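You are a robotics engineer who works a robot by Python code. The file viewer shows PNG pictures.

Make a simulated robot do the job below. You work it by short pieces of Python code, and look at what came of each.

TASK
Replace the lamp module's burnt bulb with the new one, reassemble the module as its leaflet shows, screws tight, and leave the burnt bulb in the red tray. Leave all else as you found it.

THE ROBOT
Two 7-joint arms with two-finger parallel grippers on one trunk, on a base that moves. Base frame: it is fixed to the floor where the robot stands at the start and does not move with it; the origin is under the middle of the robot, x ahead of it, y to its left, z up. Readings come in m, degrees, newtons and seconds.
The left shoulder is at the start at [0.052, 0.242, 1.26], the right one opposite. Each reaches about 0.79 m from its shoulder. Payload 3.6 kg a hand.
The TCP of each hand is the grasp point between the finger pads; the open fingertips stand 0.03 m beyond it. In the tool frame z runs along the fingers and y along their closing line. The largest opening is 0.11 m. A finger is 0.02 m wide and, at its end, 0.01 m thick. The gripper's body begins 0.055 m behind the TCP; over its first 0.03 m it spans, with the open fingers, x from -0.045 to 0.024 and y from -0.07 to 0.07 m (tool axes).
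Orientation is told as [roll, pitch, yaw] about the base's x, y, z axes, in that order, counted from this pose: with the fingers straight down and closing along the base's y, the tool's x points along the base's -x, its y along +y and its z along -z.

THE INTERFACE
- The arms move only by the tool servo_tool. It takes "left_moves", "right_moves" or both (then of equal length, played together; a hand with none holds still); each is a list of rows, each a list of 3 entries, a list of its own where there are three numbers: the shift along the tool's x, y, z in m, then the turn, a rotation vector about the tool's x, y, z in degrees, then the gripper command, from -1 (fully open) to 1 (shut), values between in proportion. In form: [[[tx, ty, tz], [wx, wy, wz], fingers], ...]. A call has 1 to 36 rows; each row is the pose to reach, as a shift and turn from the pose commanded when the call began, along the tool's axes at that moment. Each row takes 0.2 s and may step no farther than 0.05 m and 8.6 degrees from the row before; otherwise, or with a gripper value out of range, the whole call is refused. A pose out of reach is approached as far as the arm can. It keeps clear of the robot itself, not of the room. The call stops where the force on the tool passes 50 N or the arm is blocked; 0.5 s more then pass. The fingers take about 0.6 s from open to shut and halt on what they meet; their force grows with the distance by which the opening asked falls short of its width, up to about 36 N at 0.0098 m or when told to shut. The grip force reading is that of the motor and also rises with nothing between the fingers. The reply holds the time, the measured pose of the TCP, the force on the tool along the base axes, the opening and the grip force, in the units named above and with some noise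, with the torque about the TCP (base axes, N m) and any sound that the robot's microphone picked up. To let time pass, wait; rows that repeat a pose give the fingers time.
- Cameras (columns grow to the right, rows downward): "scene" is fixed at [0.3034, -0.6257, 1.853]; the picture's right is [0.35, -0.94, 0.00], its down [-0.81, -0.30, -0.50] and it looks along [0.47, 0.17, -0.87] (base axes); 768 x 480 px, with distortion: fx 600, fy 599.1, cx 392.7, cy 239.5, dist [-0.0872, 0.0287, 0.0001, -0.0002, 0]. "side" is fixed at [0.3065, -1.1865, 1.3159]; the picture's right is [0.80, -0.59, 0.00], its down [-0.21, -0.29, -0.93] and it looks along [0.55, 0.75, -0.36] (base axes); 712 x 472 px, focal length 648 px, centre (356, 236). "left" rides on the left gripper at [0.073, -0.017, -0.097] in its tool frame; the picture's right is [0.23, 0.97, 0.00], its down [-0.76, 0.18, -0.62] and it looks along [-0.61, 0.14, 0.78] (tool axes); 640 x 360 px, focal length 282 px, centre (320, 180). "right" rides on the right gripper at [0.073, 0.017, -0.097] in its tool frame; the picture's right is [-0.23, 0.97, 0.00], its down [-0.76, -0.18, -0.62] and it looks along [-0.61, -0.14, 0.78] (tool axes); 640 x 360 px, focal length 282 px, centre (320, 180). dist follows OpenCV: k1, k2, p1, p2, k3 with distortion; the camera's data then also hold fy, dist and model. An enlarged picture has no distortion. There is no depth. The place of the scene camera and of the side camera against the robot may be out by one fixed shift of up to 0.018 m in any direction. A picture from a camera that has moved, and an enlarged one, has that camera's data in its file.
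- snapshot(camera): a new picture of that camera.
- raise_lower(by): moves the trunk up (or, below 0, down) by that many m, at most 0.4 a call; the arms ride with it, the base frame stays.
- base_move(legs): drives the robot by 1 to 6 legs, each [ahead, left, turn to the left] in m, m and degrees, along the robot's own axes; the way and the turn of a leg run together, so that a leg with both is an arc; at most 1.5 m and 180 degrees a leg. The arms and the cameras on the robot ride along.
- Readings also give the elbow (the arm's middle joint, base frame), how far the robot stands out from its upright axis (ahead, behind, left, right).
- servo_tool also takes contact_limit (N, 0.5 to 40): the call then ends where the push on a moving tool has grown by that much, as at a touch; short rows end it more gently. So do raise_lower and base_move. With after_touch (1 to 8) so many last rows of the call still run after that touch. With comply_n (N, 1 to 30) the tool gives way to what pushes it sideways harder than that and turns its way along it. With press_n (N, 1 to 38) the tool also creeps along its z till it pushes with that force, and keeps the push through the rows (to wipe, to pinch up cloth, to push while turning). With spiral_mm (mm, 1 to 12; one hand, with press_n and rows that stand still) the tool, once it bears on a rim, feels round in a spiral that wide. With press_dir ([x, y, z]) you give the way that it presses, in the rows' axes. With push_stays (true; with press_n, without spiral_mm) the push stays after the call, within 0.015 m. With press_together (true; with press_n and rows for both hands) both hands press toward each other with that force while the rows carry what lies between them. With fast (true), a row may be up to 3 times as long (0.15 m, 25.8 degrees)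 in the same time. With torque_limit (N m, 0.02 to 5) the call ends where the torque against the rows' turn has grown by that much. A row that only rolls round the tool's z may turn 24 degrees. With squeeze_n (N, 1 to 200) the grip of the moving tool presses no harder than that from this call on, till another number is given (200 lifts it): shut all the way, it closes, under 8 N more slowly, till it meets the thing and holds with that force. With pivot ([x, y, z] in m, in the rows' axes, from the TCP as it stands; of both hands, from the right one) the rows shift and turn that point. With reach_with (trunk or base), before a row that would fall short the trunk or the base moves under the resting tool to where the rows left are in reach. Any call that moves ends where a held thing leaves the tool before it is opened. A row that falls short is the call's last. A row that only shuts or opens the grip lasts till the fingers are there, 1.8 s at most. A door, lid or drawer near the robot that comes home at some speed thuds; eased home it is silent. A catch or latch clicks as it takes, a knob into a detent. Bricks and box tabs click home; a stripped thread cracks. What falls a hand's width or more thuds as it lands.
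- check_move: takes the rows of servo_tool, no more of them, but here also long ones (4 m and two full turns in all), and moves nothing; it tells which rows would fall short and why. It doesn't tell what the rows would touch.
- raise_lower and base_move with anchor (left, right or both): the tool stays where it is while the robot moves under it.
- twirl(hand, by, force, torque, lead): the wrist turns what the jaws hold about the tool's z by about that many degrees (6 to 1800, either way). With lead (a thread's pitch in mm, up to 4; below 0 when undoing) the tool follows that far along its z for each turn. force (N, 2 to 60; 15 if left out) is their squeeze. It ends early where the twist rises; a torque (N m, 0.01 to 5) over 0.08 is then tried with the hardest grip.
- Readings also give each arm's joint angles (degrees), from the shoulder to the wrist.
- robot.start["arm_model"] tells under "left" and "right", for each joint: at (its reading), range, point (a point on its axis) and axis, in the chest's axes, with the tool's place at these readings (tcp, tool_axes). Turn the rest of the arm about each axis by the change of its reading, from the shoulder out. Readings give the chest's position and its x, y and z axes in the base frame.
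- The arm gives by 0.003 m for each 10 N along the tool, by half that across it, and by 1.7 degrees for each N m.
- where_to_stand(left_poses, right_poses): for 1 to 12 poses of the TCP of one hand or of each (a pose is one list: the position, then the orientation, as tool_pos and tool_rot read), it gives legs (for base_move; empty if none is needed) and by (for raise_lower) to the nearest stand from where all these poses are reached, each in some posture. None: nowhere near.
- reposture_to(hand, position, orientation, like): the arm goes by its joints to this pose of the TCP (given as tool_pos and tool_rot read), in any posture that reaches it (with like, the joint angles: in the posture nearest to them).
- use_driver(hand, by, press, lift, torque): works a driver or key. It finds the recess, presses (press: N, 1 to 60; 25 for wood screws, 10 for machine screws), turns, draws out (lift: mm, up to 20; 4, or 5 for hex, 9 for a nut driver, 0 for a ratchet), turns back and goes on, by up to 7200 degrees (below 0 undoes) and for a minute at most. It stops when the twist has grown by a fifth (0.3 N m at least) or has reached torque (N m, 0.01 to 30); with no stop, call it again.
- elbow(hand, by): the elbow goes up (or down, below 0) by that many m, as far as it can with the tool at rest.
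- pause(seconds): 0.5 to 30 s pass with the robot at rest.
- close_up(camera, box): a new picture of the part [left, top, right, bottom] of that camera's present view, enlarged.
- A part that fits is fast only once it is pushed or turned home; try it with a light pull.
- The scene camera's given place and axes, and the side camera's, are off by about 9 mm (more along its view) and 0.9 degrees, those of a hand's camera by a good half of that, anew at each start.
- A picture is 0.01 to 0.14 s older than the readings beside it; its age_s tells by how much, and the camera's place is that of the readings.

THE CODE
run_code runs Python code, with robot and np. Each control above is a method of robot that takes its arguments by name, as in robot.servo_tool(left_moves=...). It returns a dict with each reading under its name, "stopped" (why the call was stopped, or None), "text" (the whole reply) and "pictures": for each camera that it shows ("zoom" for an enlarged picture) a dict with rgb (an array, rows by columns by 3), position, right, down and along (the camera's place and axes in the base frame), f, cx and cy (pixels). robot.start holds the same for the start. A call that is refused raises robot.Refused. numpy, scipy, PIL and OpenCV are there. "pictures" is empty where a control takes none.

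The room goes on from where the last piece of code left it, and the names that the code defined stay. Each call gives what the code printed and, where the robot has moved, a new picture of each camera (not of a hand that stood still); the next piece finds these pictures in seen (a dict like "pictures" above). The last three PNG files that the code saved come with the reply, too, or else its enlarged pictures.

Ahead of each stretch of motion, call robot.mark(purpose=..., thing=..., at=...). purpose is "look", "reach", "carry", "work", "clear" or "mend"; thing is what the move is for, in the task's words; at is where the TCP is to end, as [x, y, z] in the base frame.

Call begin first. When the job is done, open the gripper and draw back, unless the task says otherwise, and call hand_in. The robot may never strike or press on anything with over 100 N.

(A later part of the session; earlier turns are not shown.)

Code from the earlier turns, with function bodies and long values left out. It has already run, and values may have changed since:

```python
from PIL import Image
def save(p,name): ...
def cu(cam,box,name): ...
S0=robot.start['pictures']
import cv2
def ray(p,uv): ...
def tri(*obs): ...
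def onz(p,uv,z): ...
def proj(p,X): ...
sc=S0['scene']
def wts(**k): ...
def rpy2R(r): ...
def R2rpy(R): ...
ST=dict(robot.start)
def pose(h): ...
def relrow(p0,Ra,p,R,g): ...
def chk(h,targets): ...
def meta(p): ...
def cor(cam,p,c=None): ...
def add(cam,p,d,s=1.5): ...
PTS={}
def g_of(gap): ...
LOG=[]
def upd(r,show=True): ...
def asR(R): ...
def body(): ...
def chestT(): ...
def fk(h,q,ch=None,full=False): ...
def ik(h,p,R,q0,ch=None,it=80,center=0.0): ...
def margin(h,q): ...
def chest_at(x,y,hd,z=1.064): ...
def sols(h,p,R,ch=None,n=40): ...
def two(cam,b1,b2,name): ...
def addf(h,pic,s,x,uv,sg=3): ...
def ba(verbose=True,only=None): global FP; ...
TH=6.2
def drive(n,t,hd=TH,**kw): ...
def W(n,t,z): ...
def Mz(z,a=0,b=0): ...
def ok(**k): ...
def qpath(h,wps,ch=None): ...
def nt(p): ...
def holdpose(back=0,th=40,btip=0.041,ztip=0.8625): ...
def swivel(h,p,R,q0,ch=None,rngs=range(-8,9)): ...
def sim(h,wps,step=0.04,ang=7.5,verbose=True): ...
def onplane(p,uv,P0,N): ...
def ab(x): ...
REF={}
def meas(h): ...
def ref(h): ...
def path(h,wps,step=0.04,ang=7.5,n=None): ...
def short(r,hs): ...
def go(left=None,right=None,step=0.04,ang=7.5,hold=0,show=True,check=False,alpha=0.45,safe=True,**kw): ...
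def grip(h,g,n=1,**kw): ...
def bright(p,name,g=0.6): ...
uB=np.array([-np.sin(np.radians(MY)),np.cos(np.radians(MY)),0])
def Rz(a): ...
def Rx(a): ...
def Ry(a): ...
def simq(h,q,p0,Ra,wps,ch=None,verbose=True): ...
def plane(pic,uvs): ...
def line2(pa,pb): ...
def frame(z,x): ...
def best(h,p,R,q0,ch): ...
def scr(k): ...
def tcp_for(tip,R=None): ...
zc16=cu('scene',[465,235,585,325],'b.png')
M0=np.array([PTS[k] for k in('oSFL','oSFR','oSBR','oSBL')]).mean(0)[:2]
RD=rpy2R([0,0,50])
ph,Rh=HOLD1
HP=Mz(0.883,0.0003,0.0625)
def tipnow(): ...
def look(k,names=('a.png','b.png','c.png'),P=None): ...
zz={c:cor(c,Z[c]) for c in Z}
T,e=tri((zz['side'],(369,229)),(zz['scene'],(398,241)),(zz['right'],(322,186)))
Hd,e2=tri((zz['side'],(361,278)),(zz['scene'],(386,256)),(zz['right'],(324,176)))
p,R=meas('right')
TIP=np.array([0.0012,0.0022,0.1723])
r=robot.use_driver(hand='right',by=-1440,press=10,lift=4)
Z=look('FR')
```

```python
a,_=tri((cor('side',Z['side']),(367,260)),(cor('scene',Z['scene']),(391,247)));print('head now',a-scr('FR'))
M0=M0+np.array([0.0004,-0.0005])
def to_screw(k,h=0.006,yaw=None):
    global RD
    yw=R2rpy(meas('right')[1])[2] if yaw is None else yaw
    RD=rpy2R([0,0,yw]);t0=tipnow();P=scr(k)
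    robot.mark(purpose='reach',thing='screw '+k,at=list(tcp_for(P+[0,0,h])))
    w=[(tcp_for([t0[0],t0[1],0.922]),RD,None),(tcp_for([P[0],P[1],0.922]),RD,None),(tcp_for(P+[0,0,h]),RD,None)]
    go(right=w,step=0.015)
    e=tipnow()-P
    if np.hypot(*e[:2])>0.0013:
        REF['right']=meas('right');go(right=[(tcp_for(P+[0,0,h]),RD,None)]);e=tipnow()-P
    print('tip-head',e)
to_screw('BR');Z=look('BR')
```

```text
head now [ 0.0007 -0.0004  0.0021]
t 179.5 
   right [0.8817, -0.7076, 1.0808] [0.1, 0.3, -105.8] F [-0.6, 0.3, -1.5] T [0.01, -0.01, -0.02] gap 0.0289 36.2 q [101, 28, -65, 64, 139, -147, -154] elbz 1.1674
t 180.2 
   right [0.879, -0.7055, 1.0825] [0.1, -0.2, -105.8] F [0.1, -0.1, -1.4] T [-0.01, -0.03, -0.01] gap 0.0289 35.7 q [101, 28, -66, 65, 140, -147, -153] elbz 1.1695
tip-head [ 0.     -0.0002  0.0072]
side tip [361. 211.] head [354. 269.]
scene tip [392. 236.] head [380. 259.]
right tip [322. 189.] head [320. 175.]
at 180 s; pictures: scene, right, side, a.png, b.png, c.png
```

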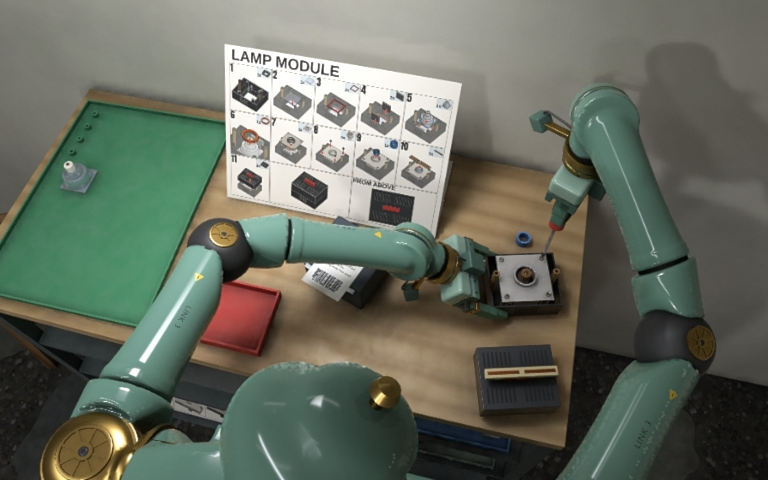

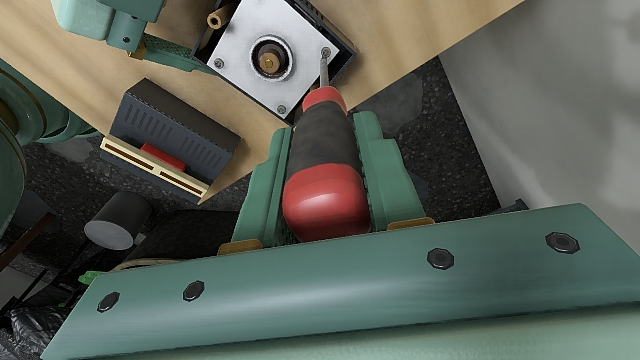

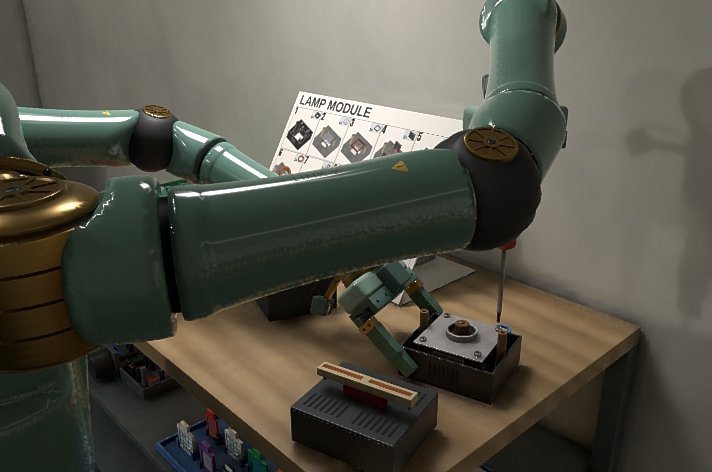

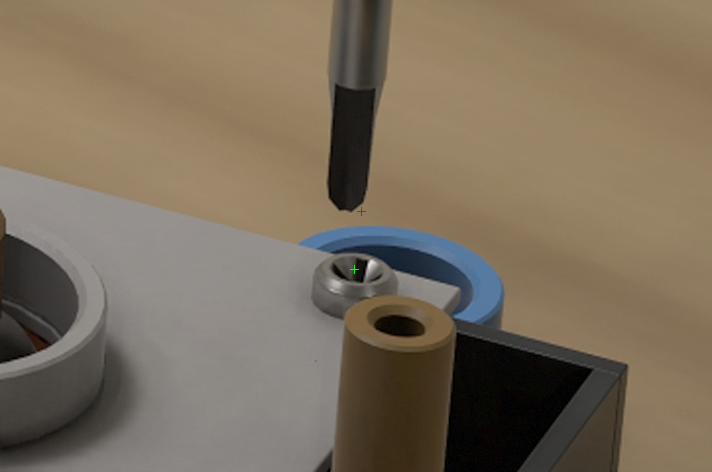

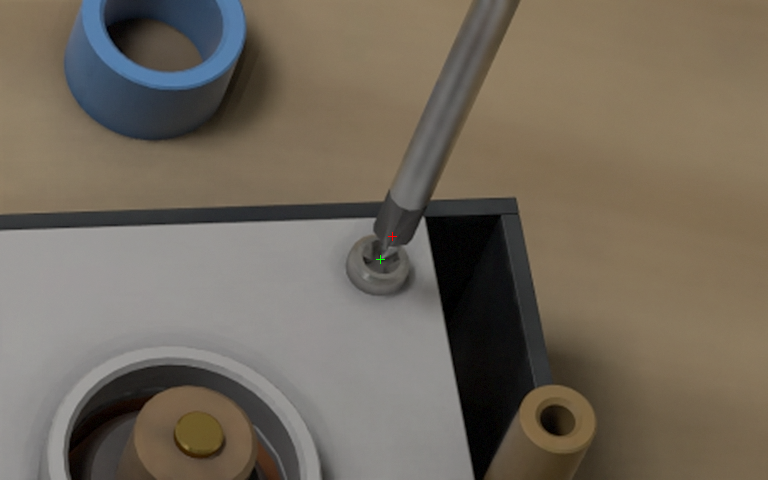

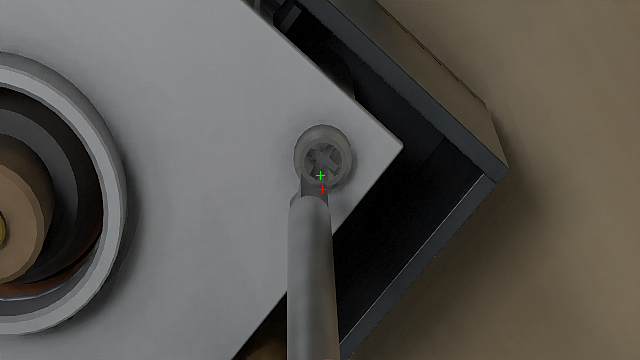

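```python
def offs(Z,tip,head):
    zz={c:cor(c,Z[c]) for c in Z}
    T,e=tri(*[(zz[c],tip[c]) for c in tip]);Hd,e2=tri(*[(zz[c],head[c]) for c in head]);p,R=meas('right')
    print('tip-head',T-Hd,e,e2,'TIP',R.T@(T-p),'head',ab(Hd));return T,Hd
T,Hd=offs(Z,{'side':(346,211),'scene':(386,245)},{'side':(355,269),'scene':(380,258)})
zc=cor('right',Z['right']);print(proj(zc,T),proj(zc,Hd))
```

```text
tip-head [-0.0021  0.0003  0.0077] [0.0001, 0.0001] [0.0, 0.0] TIP [0.0012 0.0002 0.172 ] head [ 0.0362 -0.036   0.9029]
[309.0267 193.0542] [321.2137 173.6273]
at 180 s; pictures: none, as the robot has not moved
```

```python
def nudge(d):
    p,R=meas('right');REF['right']=(p,R);go(right=[(p+np.array(d),None,None)],show=False);p2,R2=meas('right')
    print('nudged',(p2+R2@TIP)-(p+R@TIP))
TIP=np.array([0.0012,0.0008,0.1722])
nudge([0.0019,-0.0003,-0.001])
def undo(k,by=-540):
    robot.mark(purpose='work',thing='screw '+k+' (loosen)',at=list(meas('right')[0]))
    r=robot.use_driver(hand='right',by=by,press=10,lift=4);upd(r,False);short(r,['left','right']);REF.clear();print('tip-head',tipnow()-scr(k));return r
undo('BR')
to_screw('BL');Z=look('BL')
```

```text
nudged [ 0.0015 -0.0007 -0.0008]
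t 236.8 
   left [0.8123, -0.6279, 0.8839] [0.2, -49.5, -68.1] F [-0.7, 1.0, -1.4] T [-0.01, -0.05, -0.01] gap 0.1039 35.7 q [92, 3, -107, 72, 101, -24, -2] elbz 1.1042
   right [0.8822, -0.7037, 1.077] [0.2, -0.5, -110.9] F [0.0, -0.3, -0.3] T [0.04, -0.04, 0.0] gap 0.0289 36.1 q [94, 25, -53, 64, 142, -163, -136] elbz 1.144
  > turned: -171.0
tip-head [0.0019 0.0009 0.0018]
t 238.8 
   right [0.8549, -0.639, 1.0792] [-0.2, -0.2, -111.4] F [-0.2, 0.0, -0.4] T [0.04, 0.03, 0.0] gap 0.0289 36.1 q [101, 23, -68, 69, 141, -144, -139] elbz 1.1744
tip-head [0.0005 0.     0.004 ]
side tip [362. 238.] head [358. 271.]
scene tip [387. 248.] head [382. 263.]
right tip [323. 179.] head [321. 174.]
at 239 s; pictures: scene, right, side, a.png, b.png, c.png
```

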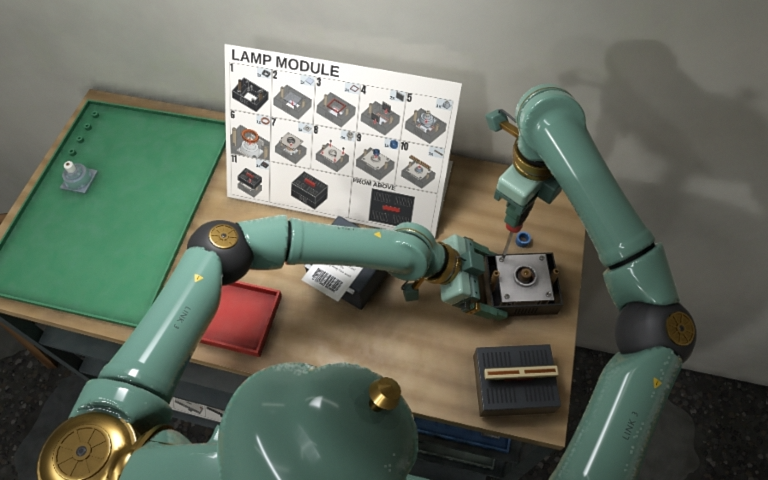

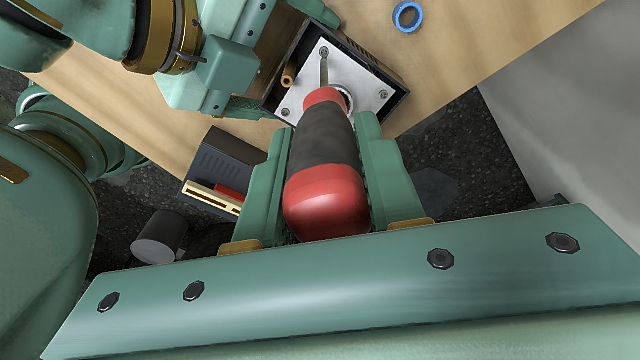

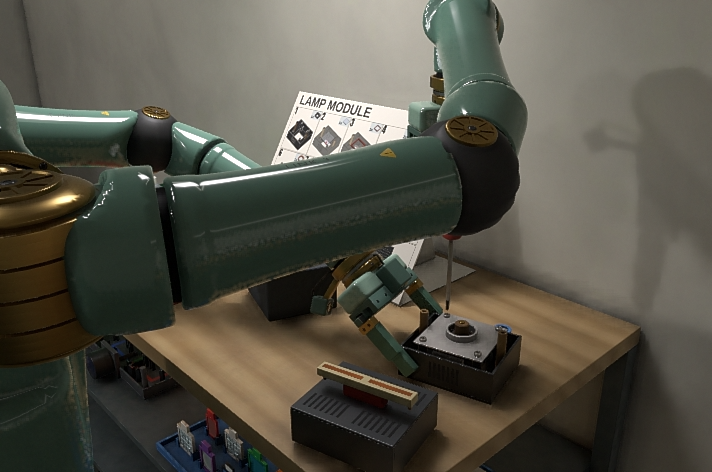

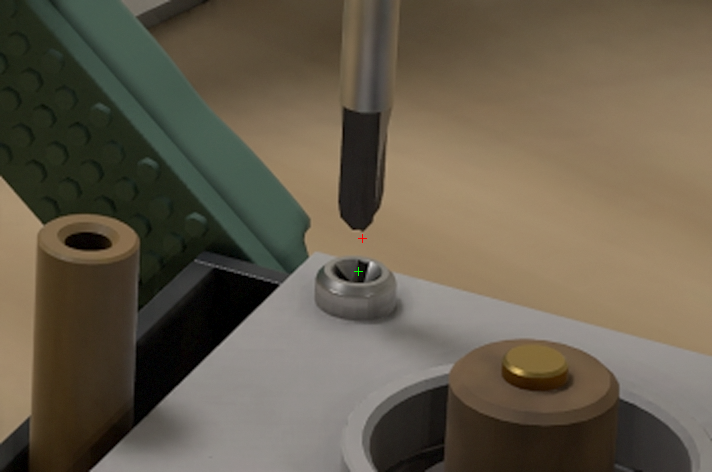

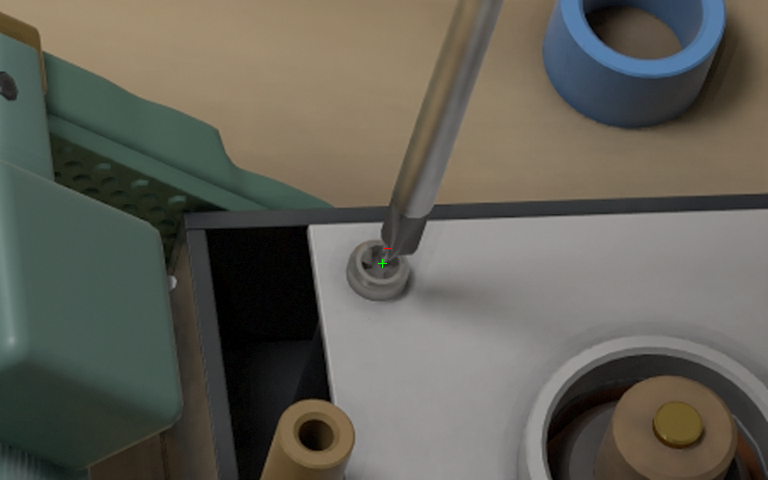

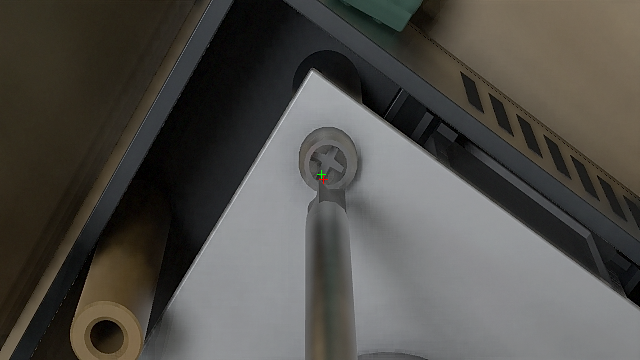

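```python
print(LOG[-2]['text'][-900:])
T,Hd=offs(Z,{'side':(358,231),'scene':(390,252)},{'side':(357,270),'scene':(380,262)})
a=robot.close_up(camera='side',box=[468,309,528,349])['pictures']['zoom'];save(a,'a.png')
b=robot.close_up(camera='scene',box=[465,235,585,325])['pictures']['zoom']
im=np.concatenate([zc16['rgb'][95:155,430:510],b['rgb'][95:155,430:510]],1);Image.fromarray(im).resize((960,360),Image.LANCZOS).save('b.png')
c=robot.close_up(camera='right',box=[330,65,437,125])['pictures']['zoom'];save(c,'c.png')
```

```text
time: 236.8
left_tool_pos: [0.8123, -0.6279, 0.8839]
left_tool_rot: [0.2, -49.5, -68.1]
left_ft_force: [-0.7, 1.0, -1.4]
left_torque: [-0.01, -0.05, -0.01]
left_finger_gap: 0.1039
left_grip_force: 35.7
left_joint angles: [92.6, 3.3, -107.5, 72.5, 101.5, -24.9, -2.9]
left_elbow: [0.6173, -0.2602, 1.1042]
right_tool_pos: [0.8822, -0.7037, 1.077]
right_tool_rot: [0.2, -0.5, -110.9]
right_ft_force: [0.0, -0.3, -0.3]
right_torque: [0.04, -0.04, 0.0]
right_finger_gap: 0.0289
right_grip_force: 36.1
right_joint angles: [94.7, 25.1, -53.9, 64.4, 142.6, -163.7, -136.5]
right_elbow: [0.6624, -0.8464, 1.144]
trunk travel left (down, up): [-0.27, 0.493]
robot x, y, heading: [0.2506, -0.5351, 6.0]
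stands out: [0.684, 0.313, 0.305, 0.431]
chest position: [0.3128, -0.5281, 1.157]
chest axes: [[0.9785, 0.1073, -0.1763], [-0.109, 0.994, 0.0001], [0.1752, 0.0191, 0.9843]]
turned: -171.0
tip-head [-0.0011 -0.0009  0.0057] [0.0, 0.0] [0.0, 0.0] TIP [ 0.0001 -0.0003  0.1706] head [0.0363 0.0362 0.9029]
at 239 s; pictures: a.png, b.png, c.png
```

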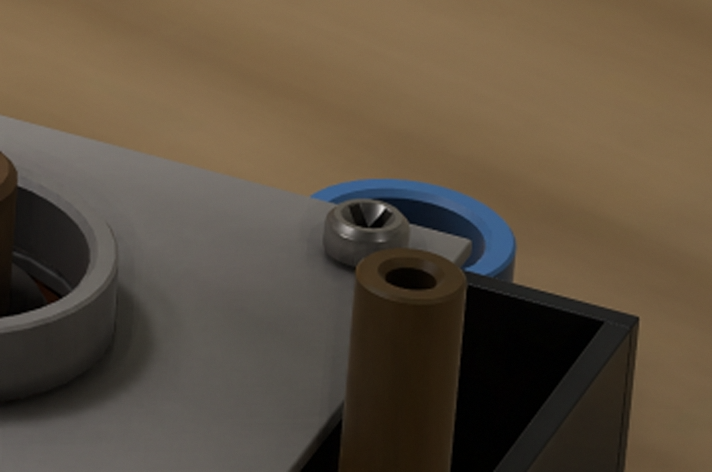

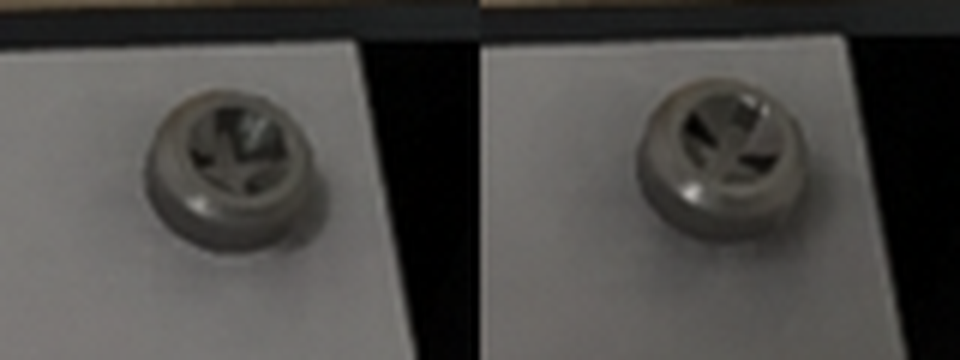

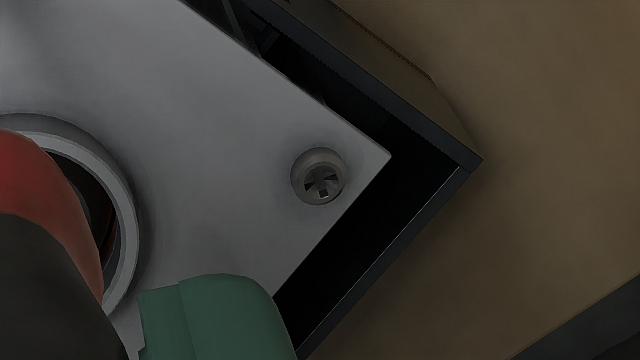

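```python
TIP=np.array([0.0002,-0.0001,0.1706])
upd(robot.elbow(hand='right',by=0.06),False);short(ST,['right']);REF.clear()
print('tip-head',tipnow()-scr('BL'))
def look2(k,P=None,name='a.png',cams=('side','scene')):
    P=scr(k) if P is None else P;out={};ims=[]
    for cam,(w,h) in zip(cams,((60,40),(64,40))):
        u,v=proj(cor(cam,S0[cam]),P+[0,0,0.004]);box=[int(u-w/2),int(v-h/2),int(u+w/2),int(v-h/2)+h]
        z=robot.close_up(camera=cam,box=box)['pictures']['zoom'];out[cam]=z
        im=(255*(z['rgb']/255.)**0.75).astype(np.uint8).copy();zc=cor(cam,z)
        a=proj(zc,tipnow());b=proj(zc,P);x0,y0=(b-[100,125]).astype(int)
        im=cv2.resize(im[y0:y0+200,x0:x0+200],None,fx=2,fy=2,interpolation=cv2.INTER_CUBIC);off=np.array([x0,y0]);z['off']=off
        a=(a-off)*2+0.5;b=(b-off)*2+0.5;print(cam,'tip',(a+[400*len(ims),0]).round(0),'head',(b+[400*len(ims),0]).round(0))
        cv2.drawMarker(im,tuple(int(round(x)) for x in a),(255,0,0),cv2.MARKER_CROSS,11,1);cv2.drawMarker(im,tuple(int(round(x)) for x in b),(0,255,0),cv2.MARKER_CROSS,11,1)
        ims.append(im)
    Image.fromarray(np.concatenate(ims,1)).save(name);return out
def tri2(Z,s,c):
    return tri((cor('side',Z['side']),(np.array(s)-0.5)/2+Z['side']['off']),(cor('scene',Z['scene']),(np.array(c)-[400.5,0.5])/2+Z['scene']['off']))
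Z=look2('BL')
```

```text
t 239.9 
   right [0.8541, -0.6394, 1.0811] [-0.2, -0.2, -111.4] F [0.4, -0.1, -0.3] T [0.0, -0.02, -0.01] gap 0.0289 36.0 q [115, 25, -93, 69, 143, -121, -156] elbz 1.2295
tip-head [-0.0015 -0.001   0.0075]
side tip [201. 148.] head [202. 252.]
scene tip [626. 224.] head [602. 251.]
at 240 s; pictures: scene, side, a.png
```

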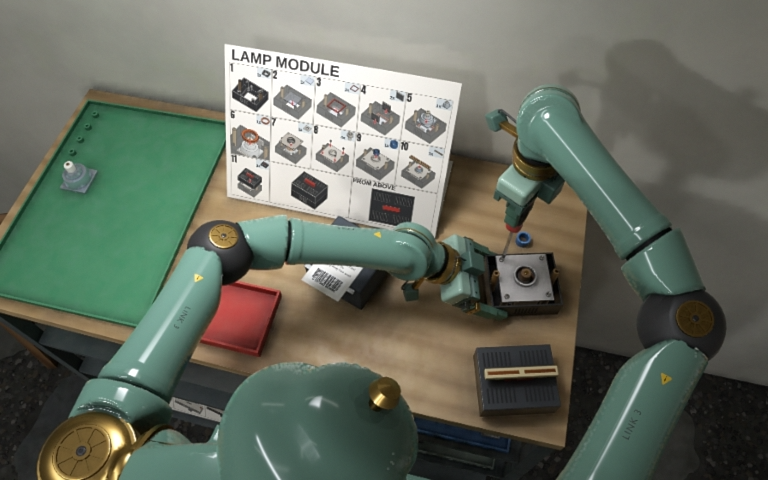

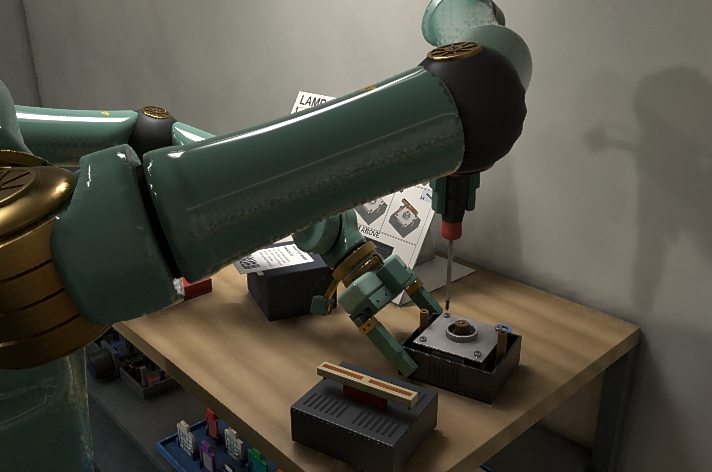

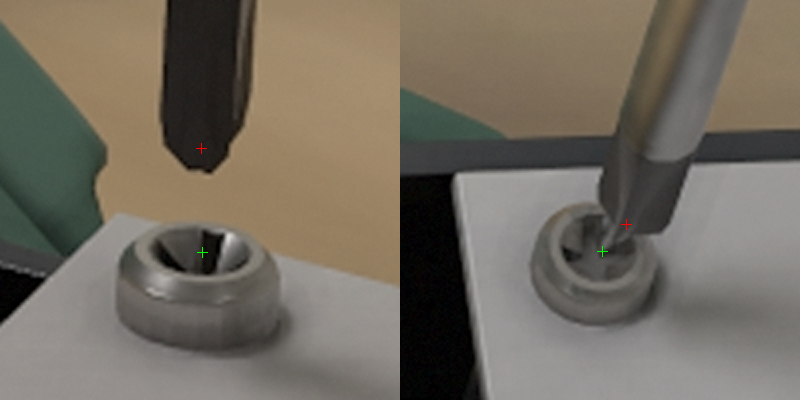

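```python
def rel(Z,ts,tc,hs,hc):
    T,e=tri2(Z,ts,tc);Hd,e2=tri2(Z,hs,hc);p,R=meas('right');print('tip-head',T-Hd,e,e2,'TIP',R.T@(T-p),'head',ab(Hd));return T-Hd
d=rel(Z,(199,171),(620,230),(200,250),(599,249))
nudge([-d[0],-d[1],0])
undo('BL',-450)
to_screw('FL');Z=look2('FL')
```

```text
tip-head [-0.0013 -0.001   0.0059] [0.0, 0.0] [0.0, 0.0] TIP [0.0005 0.     0.1722] head [0.0362 0.0362 0.903 ]
nudged [ 0.0008  0.0012 -0.0009]
t 299.7 
   left [0.8117, -0.6273, 0.8843] [0.1, -49.5, -68.1] F [-1.0, 0.2, 0.6] T [0.21, 0.09, 0.03] gap 0.1039 36.3 q [90, 3, -106, 71, 101, -25, -4] elbz 1.1034
   right [0.8558, -0.637, 1.073] [0.1, -0.6, 149.6] F [0.1, 0.6, -0.8] T [-0.01, 0.01, -0.02] gap 0.0289 36.2 q [103, 24, -75, 69, 138, -135, -47] elbz 1.1831
  > turned: -449.0
tip-head [-0.0005  0.0022 -0.0006]
t 301.9 
   right [0.786, -0.6661, 1.0803] [0.1, -0.2, 149.8] F [0.2, -0.1, -1.1] T [-0.01, -0.02, 0.0] gap 0.0289 35.8 q [106, 37, -78, 92, 144, -132, -37] elbz 1.1988
t 302.5 
   right [0.7891, -0.6659, 1.0804] [0.1, -0.2, 149.8] F [-1.3, -0.3, -1.0] T [0.03, 0.0, -0.03] gap 0.0289 35.6 q [106, 36, -78, 92, 144, -132, -38] elbz 1.1934
tip-head [ 0.0007 -0.0006  0.0068]
side tip [223. 139.] head [202. 252.]
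scene tip [628. 206.] head [602. 251.]
at 302 s; pictures: scene, right, side, a.png
```

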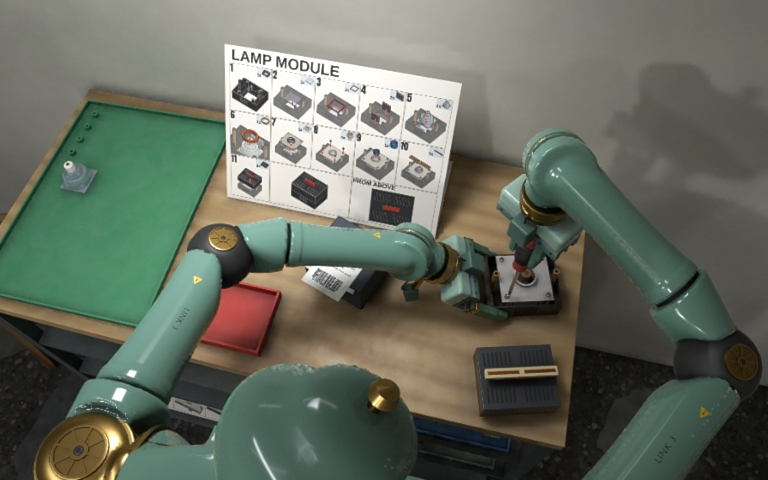

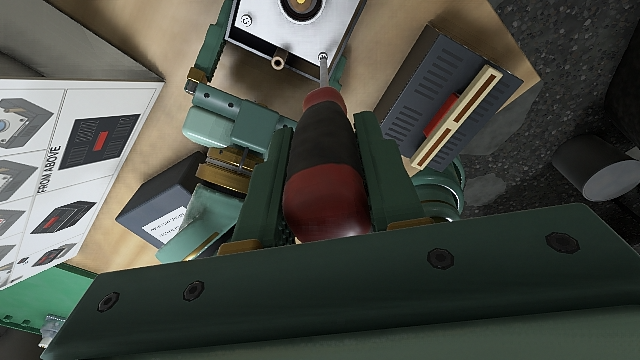

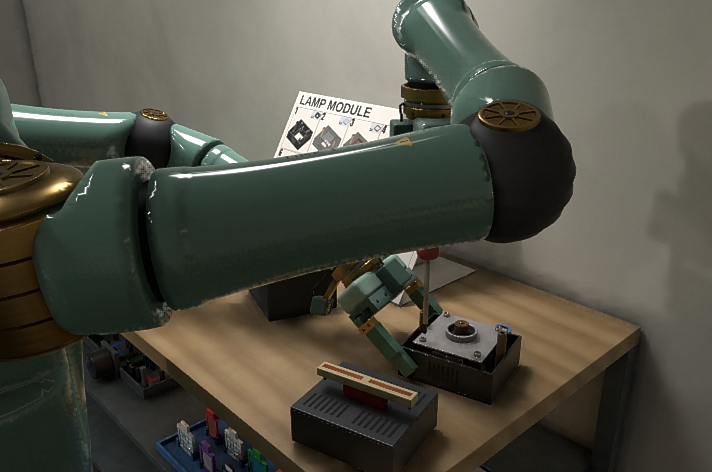

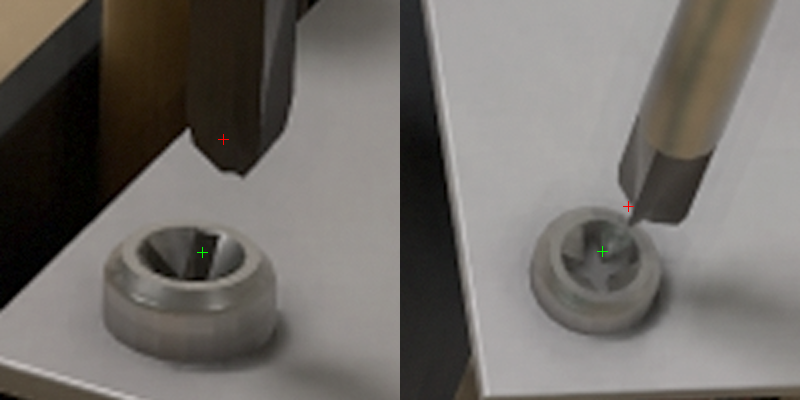

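```python
d=rel(Z,(234,175),(636,216),(192,254),(599,256))
nudge([-d[0],-d[1],0.0005])
undo('FL',-450)
zs17=cu('side',[395,295,525,385],'a.png')
zc17=cu('scene',[465,235,585,325],'b.png')
```

```text
tip-head [ 0.0014 -0.0015  0.005 ] [0.0001, 0.0001] [0.0001, 0.0001] TIP [0.0008 0.0005 0.1724] head [-0.0364  0.0363  0.903 ]
nudged [-0.0002  0.0023  0.0007]
t 351.0 
   left [0.8118, -0.6274, 0.8843] [0.2, -49.3, -68.2] F [-0.1, -0.3, 0.3] T [-0.07, -0.03, 0.07] gap 0.1039 35.8 q [89, 3, -106, 70, 101, -25, -5] elbz 1.1034
   right [0.7877, -0.6645, 1.0733] [0.2, -0.3, -112.7] F [1.1, 0.6, -1.1] T [0.11, -0.06, 0.03] gap 0.0289 35.7 q [96, 34, -66, 93, 147, -146, -124] elbz 1.1576
  > turned: -449.0
tip-head [-0.     -0.     -0.0003]
at 351 s; pictures: scene, right, side, a.png, b.png
```

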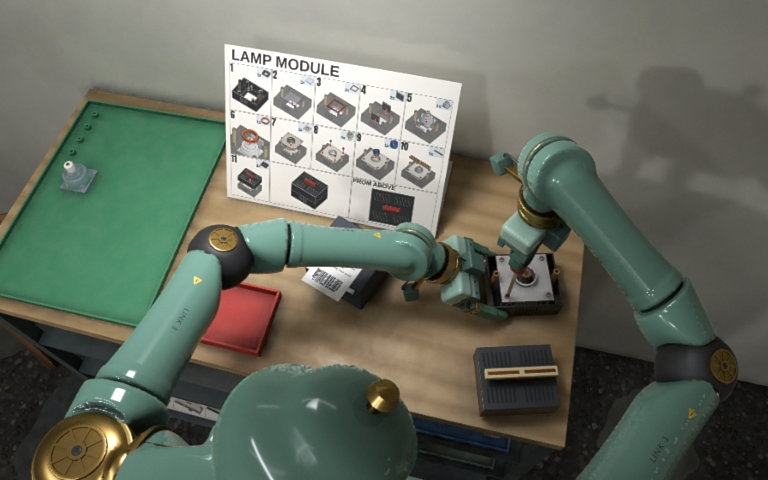

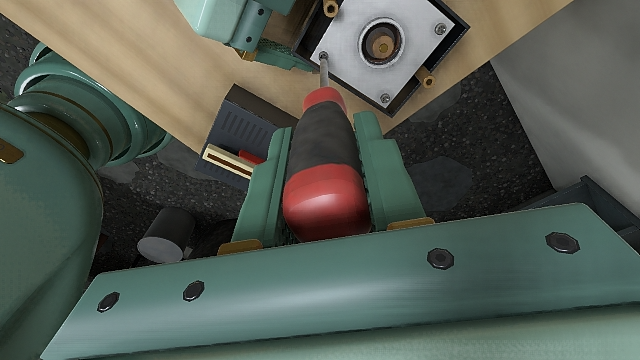

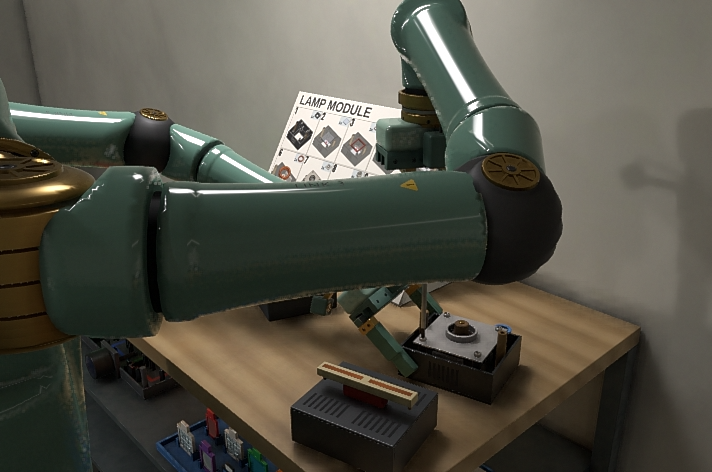

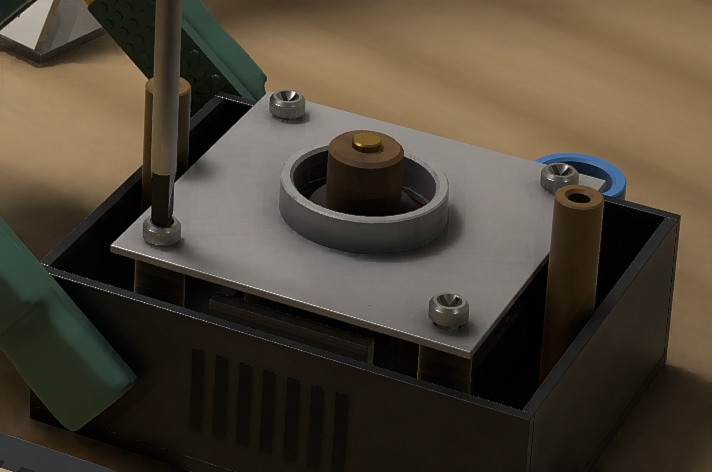

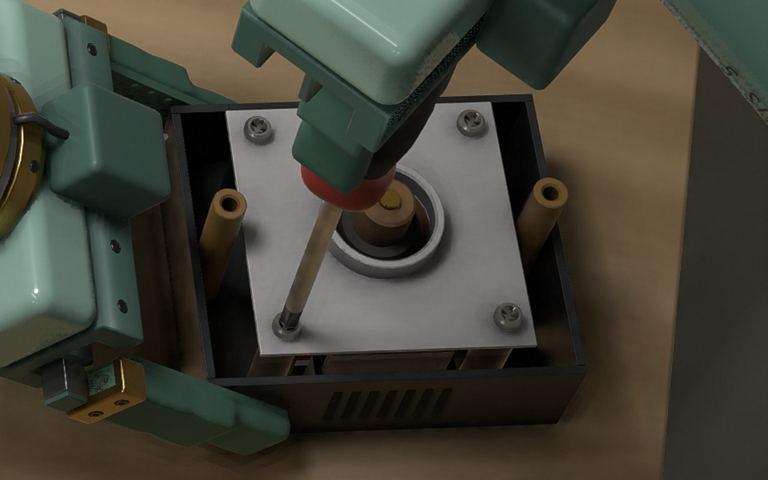

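```python
zr18=robot.close_up(camera='right',box=[0,0,320,290])['pictures']['zoom'];bright(zr18,'a.png',0.55)
p=S0['right'];bright(p,'b.png',0.55)
p=robot.close_up(camera='scene',box=[0,280,400,480])['pictures']['zoom'];bright(p,'c.png',0.55);zc18=p
```

```text
at 351 s; pictures: a.png, b.png, c.png
```

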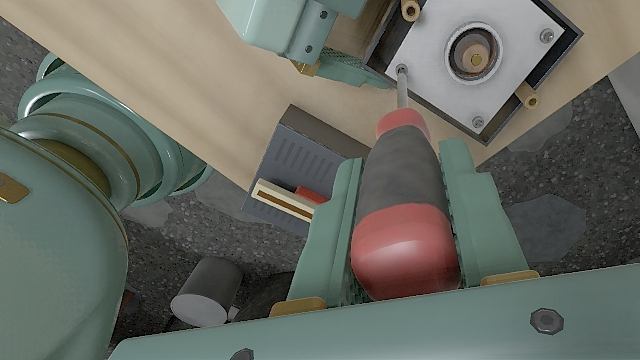

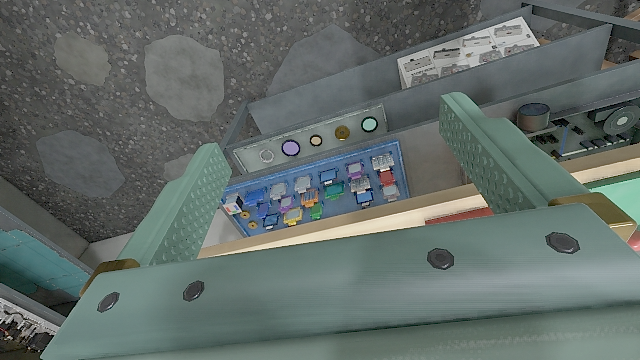

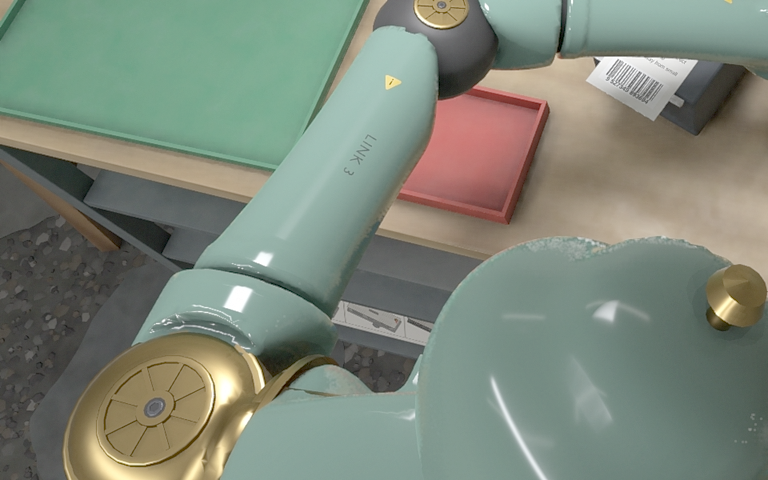

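```python
rc=cor('right',zr18);x,y,hd=ST['robot x, y, heading'];bnt=nt(np.array([x,y,0]));print(bnt)
for z in(0.1,0.2,0.3):
    print(z,[(nt(onz(rc,uv,z))-bnt)[:2].round(2) for uv in[(37,78),(50,53),(214,165),(200,186),(175,192)]])
for z in(0.0,0.4): print('bin',nt(onz(rc,(215,280),z)),'chair',nt(onz(rc,(270,290),z)))
r0=cor('right',S0['right']);s18=cor('scene',zc18)
X,e=tri((r0,(611,25)),(s18,(162,253)));print('mid shelf',nt(X),e)
for z in(0.08,0.12,0.2): print('low shelf',z,nt(onz(r0,(247,103),z)),nt(onz(r0,(531,7),z)),nt(onz(cor('scene',sc),(200,430),z)))
print('leg foot',nt(onz(r0,(247,100),0.0)),nt(onz(r0,(522,4),0.0)))
l0=cor('left',S0['left']);print('paper corner',[nt(tri((r0,a),(l0,b))[0]) for a,b in[((398,58),(283,20)),((522,17),(393,33))]])
```

```text
[ 0.1913 -0.559   0.    ]
0.1 [array([-0.42,  0.34]), array([-0.31,  0.34]), array([-0.3 , -0.16]), array([-0.41, -0.17]), array([-0.5 , -0.12])]
0.2 [array([-0.33,  0.29]), array([-0.23,  0.29]), array([-0.22, -0.16]), array([-0.32, -0.17]), array([-0.4 , -0.12])]
0.3 [array([-0.23,  0.25]), array([-0.15,  0.25]), array([-0.14, -0.15]), array([-0.23, -0.16]), array([-0.3 , -0.12])]
bin [-0.7605 -1.0559  0.    ] chair [-0.624  -1.2801  0.    ]
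bin [-0.2416 -0.9313  0.4   ] chair [-0.1517 -1.0788  0.4   ]
mid shelf [0.5045 0.2174 0.3966] [0.0018, 0.0018]
low shelf 0.08 [ 0.4931 -0.8394  0.08  ] [0.5033 0.2071 0.08  ] [ 0.4848 -0.026   0.08  ]
low shelf 0.12 [ 0.4805 -0.8234  0.12  ] [0.4904 0.1845 0.12  ] [ 0.4794 -0.0402  0.12  ]
low shelf 0.2 [ 0.4553 -0.7915  0.2   ] [0.4644 0.1395 0.2   ] [ 0.4686 -0.0687  0.2   ]
leg foot [ 0.5061 -0.8649  0.    ] [0.5089 0.2212 0.    ]
paper corner [array([ 0.5179, -0.2404,  0.1005]), array([0.5167, 0.1726, 0.099 ])]
at 351 s; pictures: none, as the robot has not moved
```

```python
TIP=np.array([0.0008,0.0005,0.1724])
pr,Rr=meas('right');REF.clear()
robot.mark(purpose='clear',thing='screwdriver and lamp module base',at=list(W(0.68,-0.86,1.15)))
go(right=[(pr+[0,0,0.035],None,None),(W(0.70,-0.80,1.135),[0,0,-160],None),(W(0.68,-0.86,1.135),[0,0,160],None)],step=0.03)
grip('left',-1.0)
zs19=cu('side',[395,295,525,385],'a.png')
zr19=robot.close_up(camera='right',box=[320,0,640,230])['pictures']['zoom'];bright(zr19,'b.png',0.55)
print(ST['chest position'])
def chest_at(x,y,hd,z=1.16):
    zz=[1.0665,1.1488,1.157,1.2612];pit=np.interp(z,zz,[15.95,10.6,10.15,5.1]);cx=np.interp(z,zz,[0.0994,0.0665,0.0627,0.0294])
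    return np.array([x,y,0])+Rz(hd)@np.array([cx,0,z]),Rz(hd)@Ry(pit)
zc_=ST['chest position'][2]
HOL=[PTS['s%d'%i] for i in(1,2,3,4)];print([nt(h) for h in HOL],nt(PTS['bulbtop']))
for (n,t),tg in[((0.125,-0.55),[scr('BR')+[0,0,0.028],scr('FL')+[0,0,0.028],scr('FR')+[0,0,0.028],W(0.55,-0.5,0.88),W(0.585,-0.27,0.92)]),((0.14,-0.15),[HOL[0]+[0,0,0.032],HOL[1]+[0,0,0.032],PTS['bulbtop']+[0,0,0.02]]),((0.14,0.05),[HOL[2]+[0,0,0.032],HOL[3]+[0,0,0.032]])]:
    ch=chest_at(*W(n,t,0)[:2],TH-55,zc_)
    for p in tg:
        q,e=ik('left',p,[0,0,-60],[110,40,-90,70,130,-110,70],ch,center=10);print(n,t,nt(p).round(2),q.round(0),'e %.3f'%e,nt(fk('left',q,ch,True)[2][3]).round(2))
```

```text
t 354.1 
   right [0.7693, -0.7828, 1.1356] [-0.1, -0.1, 160.3] F [-0.6, 0.6, -1.0] T [0.01, 0.01, 0.0] gap 0.0289 36.0 q [130, 53, -101, 96, 153, -126, -66] elbz 1.2569
t 354.8 
   left [0.8115, -0.6268, 0.8838] [0.2, -49.3, -68.2] F [0.4, 0.9, -0.1] T [0.01, 0.03, -0.01] gap 0.1102 0.0 q [90, 3, -106, 71, 101, -25, -4] elbz 1.1017
[0.3102, -0.5293, 1.1643]
[array([0.8488, 0.1883, 0.8626]), array([0.8849, 0.1889, 0.8623]), array([0.9208, 0.1897, 0.8625]), array([0.9571, 0.1903, 0.8623])] [0.7873 0.1389 0.9107]
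0.125 -0.55 [ 0.8  -0.8   0.93] [  87.   49.  -75.   65.  116. -112.   40.] e 0.000 [ 0.67 -0.54  1.12]
0.125 -0.55 [ 0.71 -0.75  0.93] [  89.   63.  -83.   98.  119. -107.   57.] e 0.000 [ 0.68 -0.46  1.13]
0.125 -0.55 [ 0.73 -0.82  0.93] [  89.   50.  -81.   80.  118. -109.   54.] e 0.000 [ 0.68 -0.53  1.12]
0.125 -0.55 [ 0.55 -0.5   0.88] [ 56. 109. -82. 144.  94. -70.  47.] e 0.029 [ 0.59 -0.26  1.21]
0.125 -0.55 [ 0.58 -0.27  0.92] [  39.  146. -104.  131.  121.  -27.  -43.] e 0.000 [ 0.46 -0.26  1.37]
0.14 -0.15 [0.85 0.19 0.89] [ 108.  115. -107.   64.  120.  -95.  -34.] e 0.000 [0.56 0.18 1.14]
0.14 -0.15 [0.88 0.19 0.89] [ 112.  106. -114.   48.  124.  -94.  -41.] e 0.000 [0.6  0.15 1.14]
0.14 -0.15 [0.79 0.14 0.93] [ 91. 126. -96.  92. 122. -92. -19.] e 0.000 [0.51 0.21 1.18]
0.14 0.05 [0.92 0.19 0.89] [ 70.  90. -77.  61. 125. -90. -15.] e 0.000 [0.65 0.28 1.15]
0.14 0.05 [0.96 0.19 0.89] [ 64.  80. -60.  41. 120. -98. -21.] e 0.000 [0.67 0.24 1.13]
at 355 s; pictures: scene, right, left, side, a.png, b.png
```

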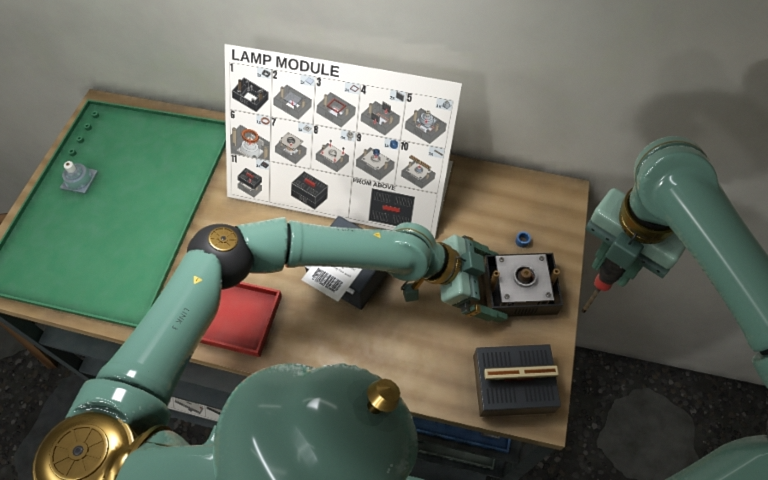

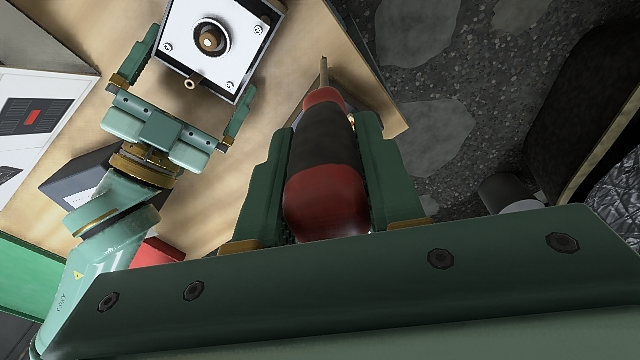

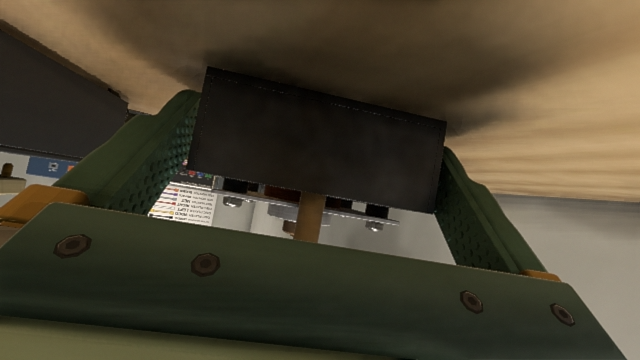

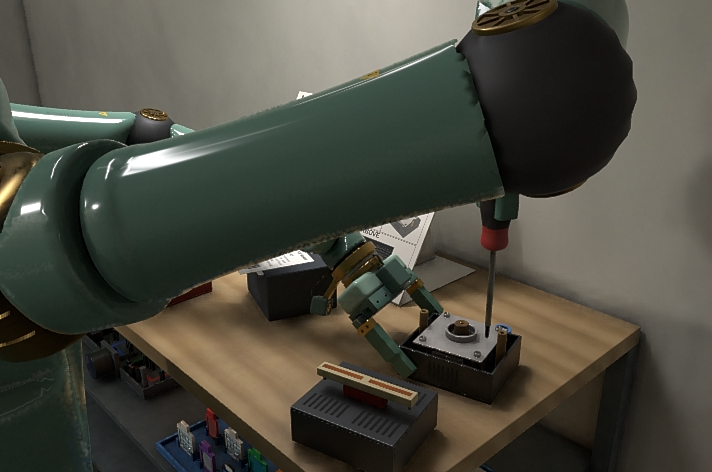

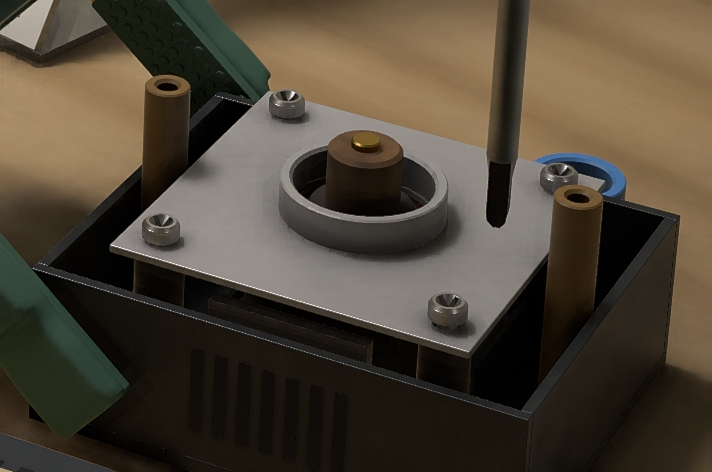

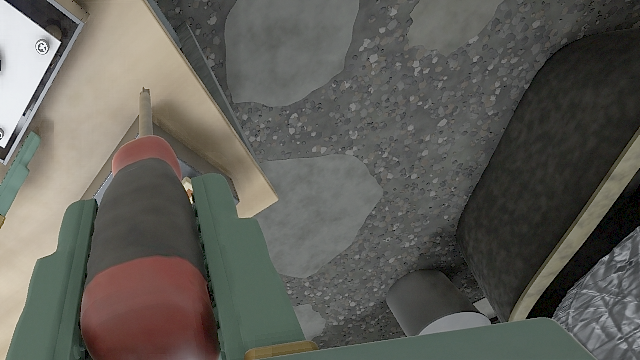

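```python
rc=cor('right',zr19)
for z in(0,0.45): print(z,[nt(onz(rc,uv,z)).round(2) for uv in[(545,55),(457,235),(490,310),(600,30),(430,290)]])
pl,Rl=meas('left');HOLD2=(pl.copy(),Rl.copy())
A0=W(0.665,-0.675,1.0)
wl=[(pl+[0,0,0.055]+0.004*uB,None,None),(pl+[0,0,0.09]+0.02*uB,None,g_of(0.08)),(A0,[0,0,-68.2],g_of(0.03))]
q=simq('left',ST['left_joint angles'],pl,Rl,[(wl[0][0],Rl),(wl[1][0],Rl),(A0,[0,0,-68.2])])
x,y,hd=ST['robot x, y, heading'];tgt=W(0.125,-0.55,0)
for s in np.linspace(0,1,12):
    ch=chest_at(x+(tgt[0]-x)*min(1,s*3),y+(tgt[1]-y)*s,hd+(TH-55-hd)*max(0,(s-0.2)/0.8),zc_);q,e=ik('left',A0,[0,0,-68.2],q,ch);print(q.round(0),'%.3f'%e,nt(fk('left',q,ch,True)[2][3]).round(2))
```

```text
0 [array([-0.1 , -1.55,  0.  ]), array([-0.53, -1.22,  0.  ]), array([-0.96, -1.23,  0.  ]), array([-0.12, -1.66,  0.  ]), array([-0.71, -1.08,  0.  ])]
0.45 [array([ 0.21, -1.31,  0.45]), array([-0.06, -1.11,  0.45]), array([-0.34, -1.11,  0.45]), array([ 0.19, -1.39,  0.45]), array([-0.18, -1.02,  0.45])]
   left [ 0.738 -0.707  0.939] q [  97.    6. -105.   77.  103.  -29.    1.] elb [ 0.58 -0.31  1.14] minz 1.12 m 28 e 0.000
   left [ 0.734 -0.692  0.974] q [ 102.    9. -105.   83.  105.  -31.    4.] elb [ 0.58 -0.29  1.17] minz 1.12 m 28 e 0.000
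   left [ 0.665 -0.675  1.   ] q [ 120.  -14. -113.   67.  147.  -88.   23.] elb [ 0.55 -0.42  1.26] minz 1.12 m 9 e 0.000
[ 120.  -13. -113.   67.  146.  -88.   23.] 0.000 [ 0.55 -0.42  1.26]
[ 119.  -15. -114.   61.  147.  -91.   20.] 0.000 [ 0.54 -0.42  1.25]
[ 117.  -17. -114.   53.  148.  -94.   17.] 0.000 [ 0.52 -0.43  1.23]
[ 117.  -11. -115.   56.  148.  -93.   18.] 0.000 [ 0.52 -0.43  1.24]
[ 119.   -1. -117.   64.  146.  -90.   20.] 0.000 [ 0.54 -0.42  1.25]
[ 122.    8. -120.   75.  144.  -86.   24.] 0.000 [ 0.56 -0.41  1.26]
[ 125.   18. -123.   84.  142.  -83.   28.] 0.000 [ 0.58 -0.41  1.27]
[ 128.   27. -126.   92.  139.  -81.   31.] 0.000 [ 0.6  -0.41  1.28]
[ 132.   36. -130.  100.  137.  -80.   35.] 0.000 [ 0.62 -0.41  1.29]
[ 137.   46. -135.  107.  134.  -81.   38.] 0.000 [ 0.63 -0.4   1.29]
[ 144.   56. -141.  113.  132.  -84.   42.] 0.000 [ 0.65 -0.4   1.28]
[ 153.   69. -147.  118.  130.  -92.   47.] 0.000 [ 0.66 -0.39  1.25]
at 355 s; pictures: none, as the robot has not moved
```

```python
robot.mark(purpose='reach',thing='front left screw',at=list(scr('FL')+[0,0,0.03]))
A0=W(0.665,-0.675,0.995)
wl=[(pl+[0,0,0.055]+0.004*uB,None,None),(pl+[0,0,0.09]+0.02*uB,None,g_of(0.08)),(A0,[0,0,-90],g_of(0.03))]
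go(left=wl,step=0.025)
x,y,hd=ST['robot x, y, heading'];d=W(0.125,-0.555,0)[:2]-[x,y];c,s=np.cos(np.radians(hd)),np.sin(np.radians(hd))
r=robot.base_move(legs=[[float(c*d[0]+s*d[1]),float(-s*d[0]+c*d[1]),0.0],[0,0,TH-55-hd]],anchor='left');upd(r,False);short(r,['left','right']);body();REF.clear()
print(nt(np.array([*ST['robot x, y, heading'][:2],0])))
```

```text
t 357.7 
   left [0.7346, -0.5976, 0.9947] [0.1, -0.1, -90.1] F [0.0, -0.7, 0.0] T [0.03, -0.02, -0.02] gap 0.0298 0.0 q [116, -12, -109, 67, 141, -91, 4] elbz 1.2408
t 367.4 
   left [0.7324, -0.5999, 0.9939] [-0.1, -0.5, -90.4] F [-0.6, -0.1, -0.1] T [-0.02, 0.01, -0.03] gap 0.0298 0.0 q [136, 74, -129, 118, 126, -98, 28] elbz 1.2173
   right [0.2795, -1.1057, 1.1347] [0.1, -0.2, 104.9] F [0.2, 0.5, 0.0] T [-0.01, 0.0, 0.0] gap 0.0289 36.7 q [127, 53, -101, 96, 151, -124, -67] elbz 1.265
base [0.1783, -0.5342, -48.6] chest [0.2199, -0.5826, 1.1743] [[0.653, -0.7403, -0.1597], [0.7499, 0.6616, -0.0002], [0.1058, -0.1196, 0.9872]] out [0.574, 0.327, 0.609, 0.544] [-0.287, 0.476]
[ 0.1196 -0.5503  0.    ]
at 367 s; pictures: scene, right, left, side
```

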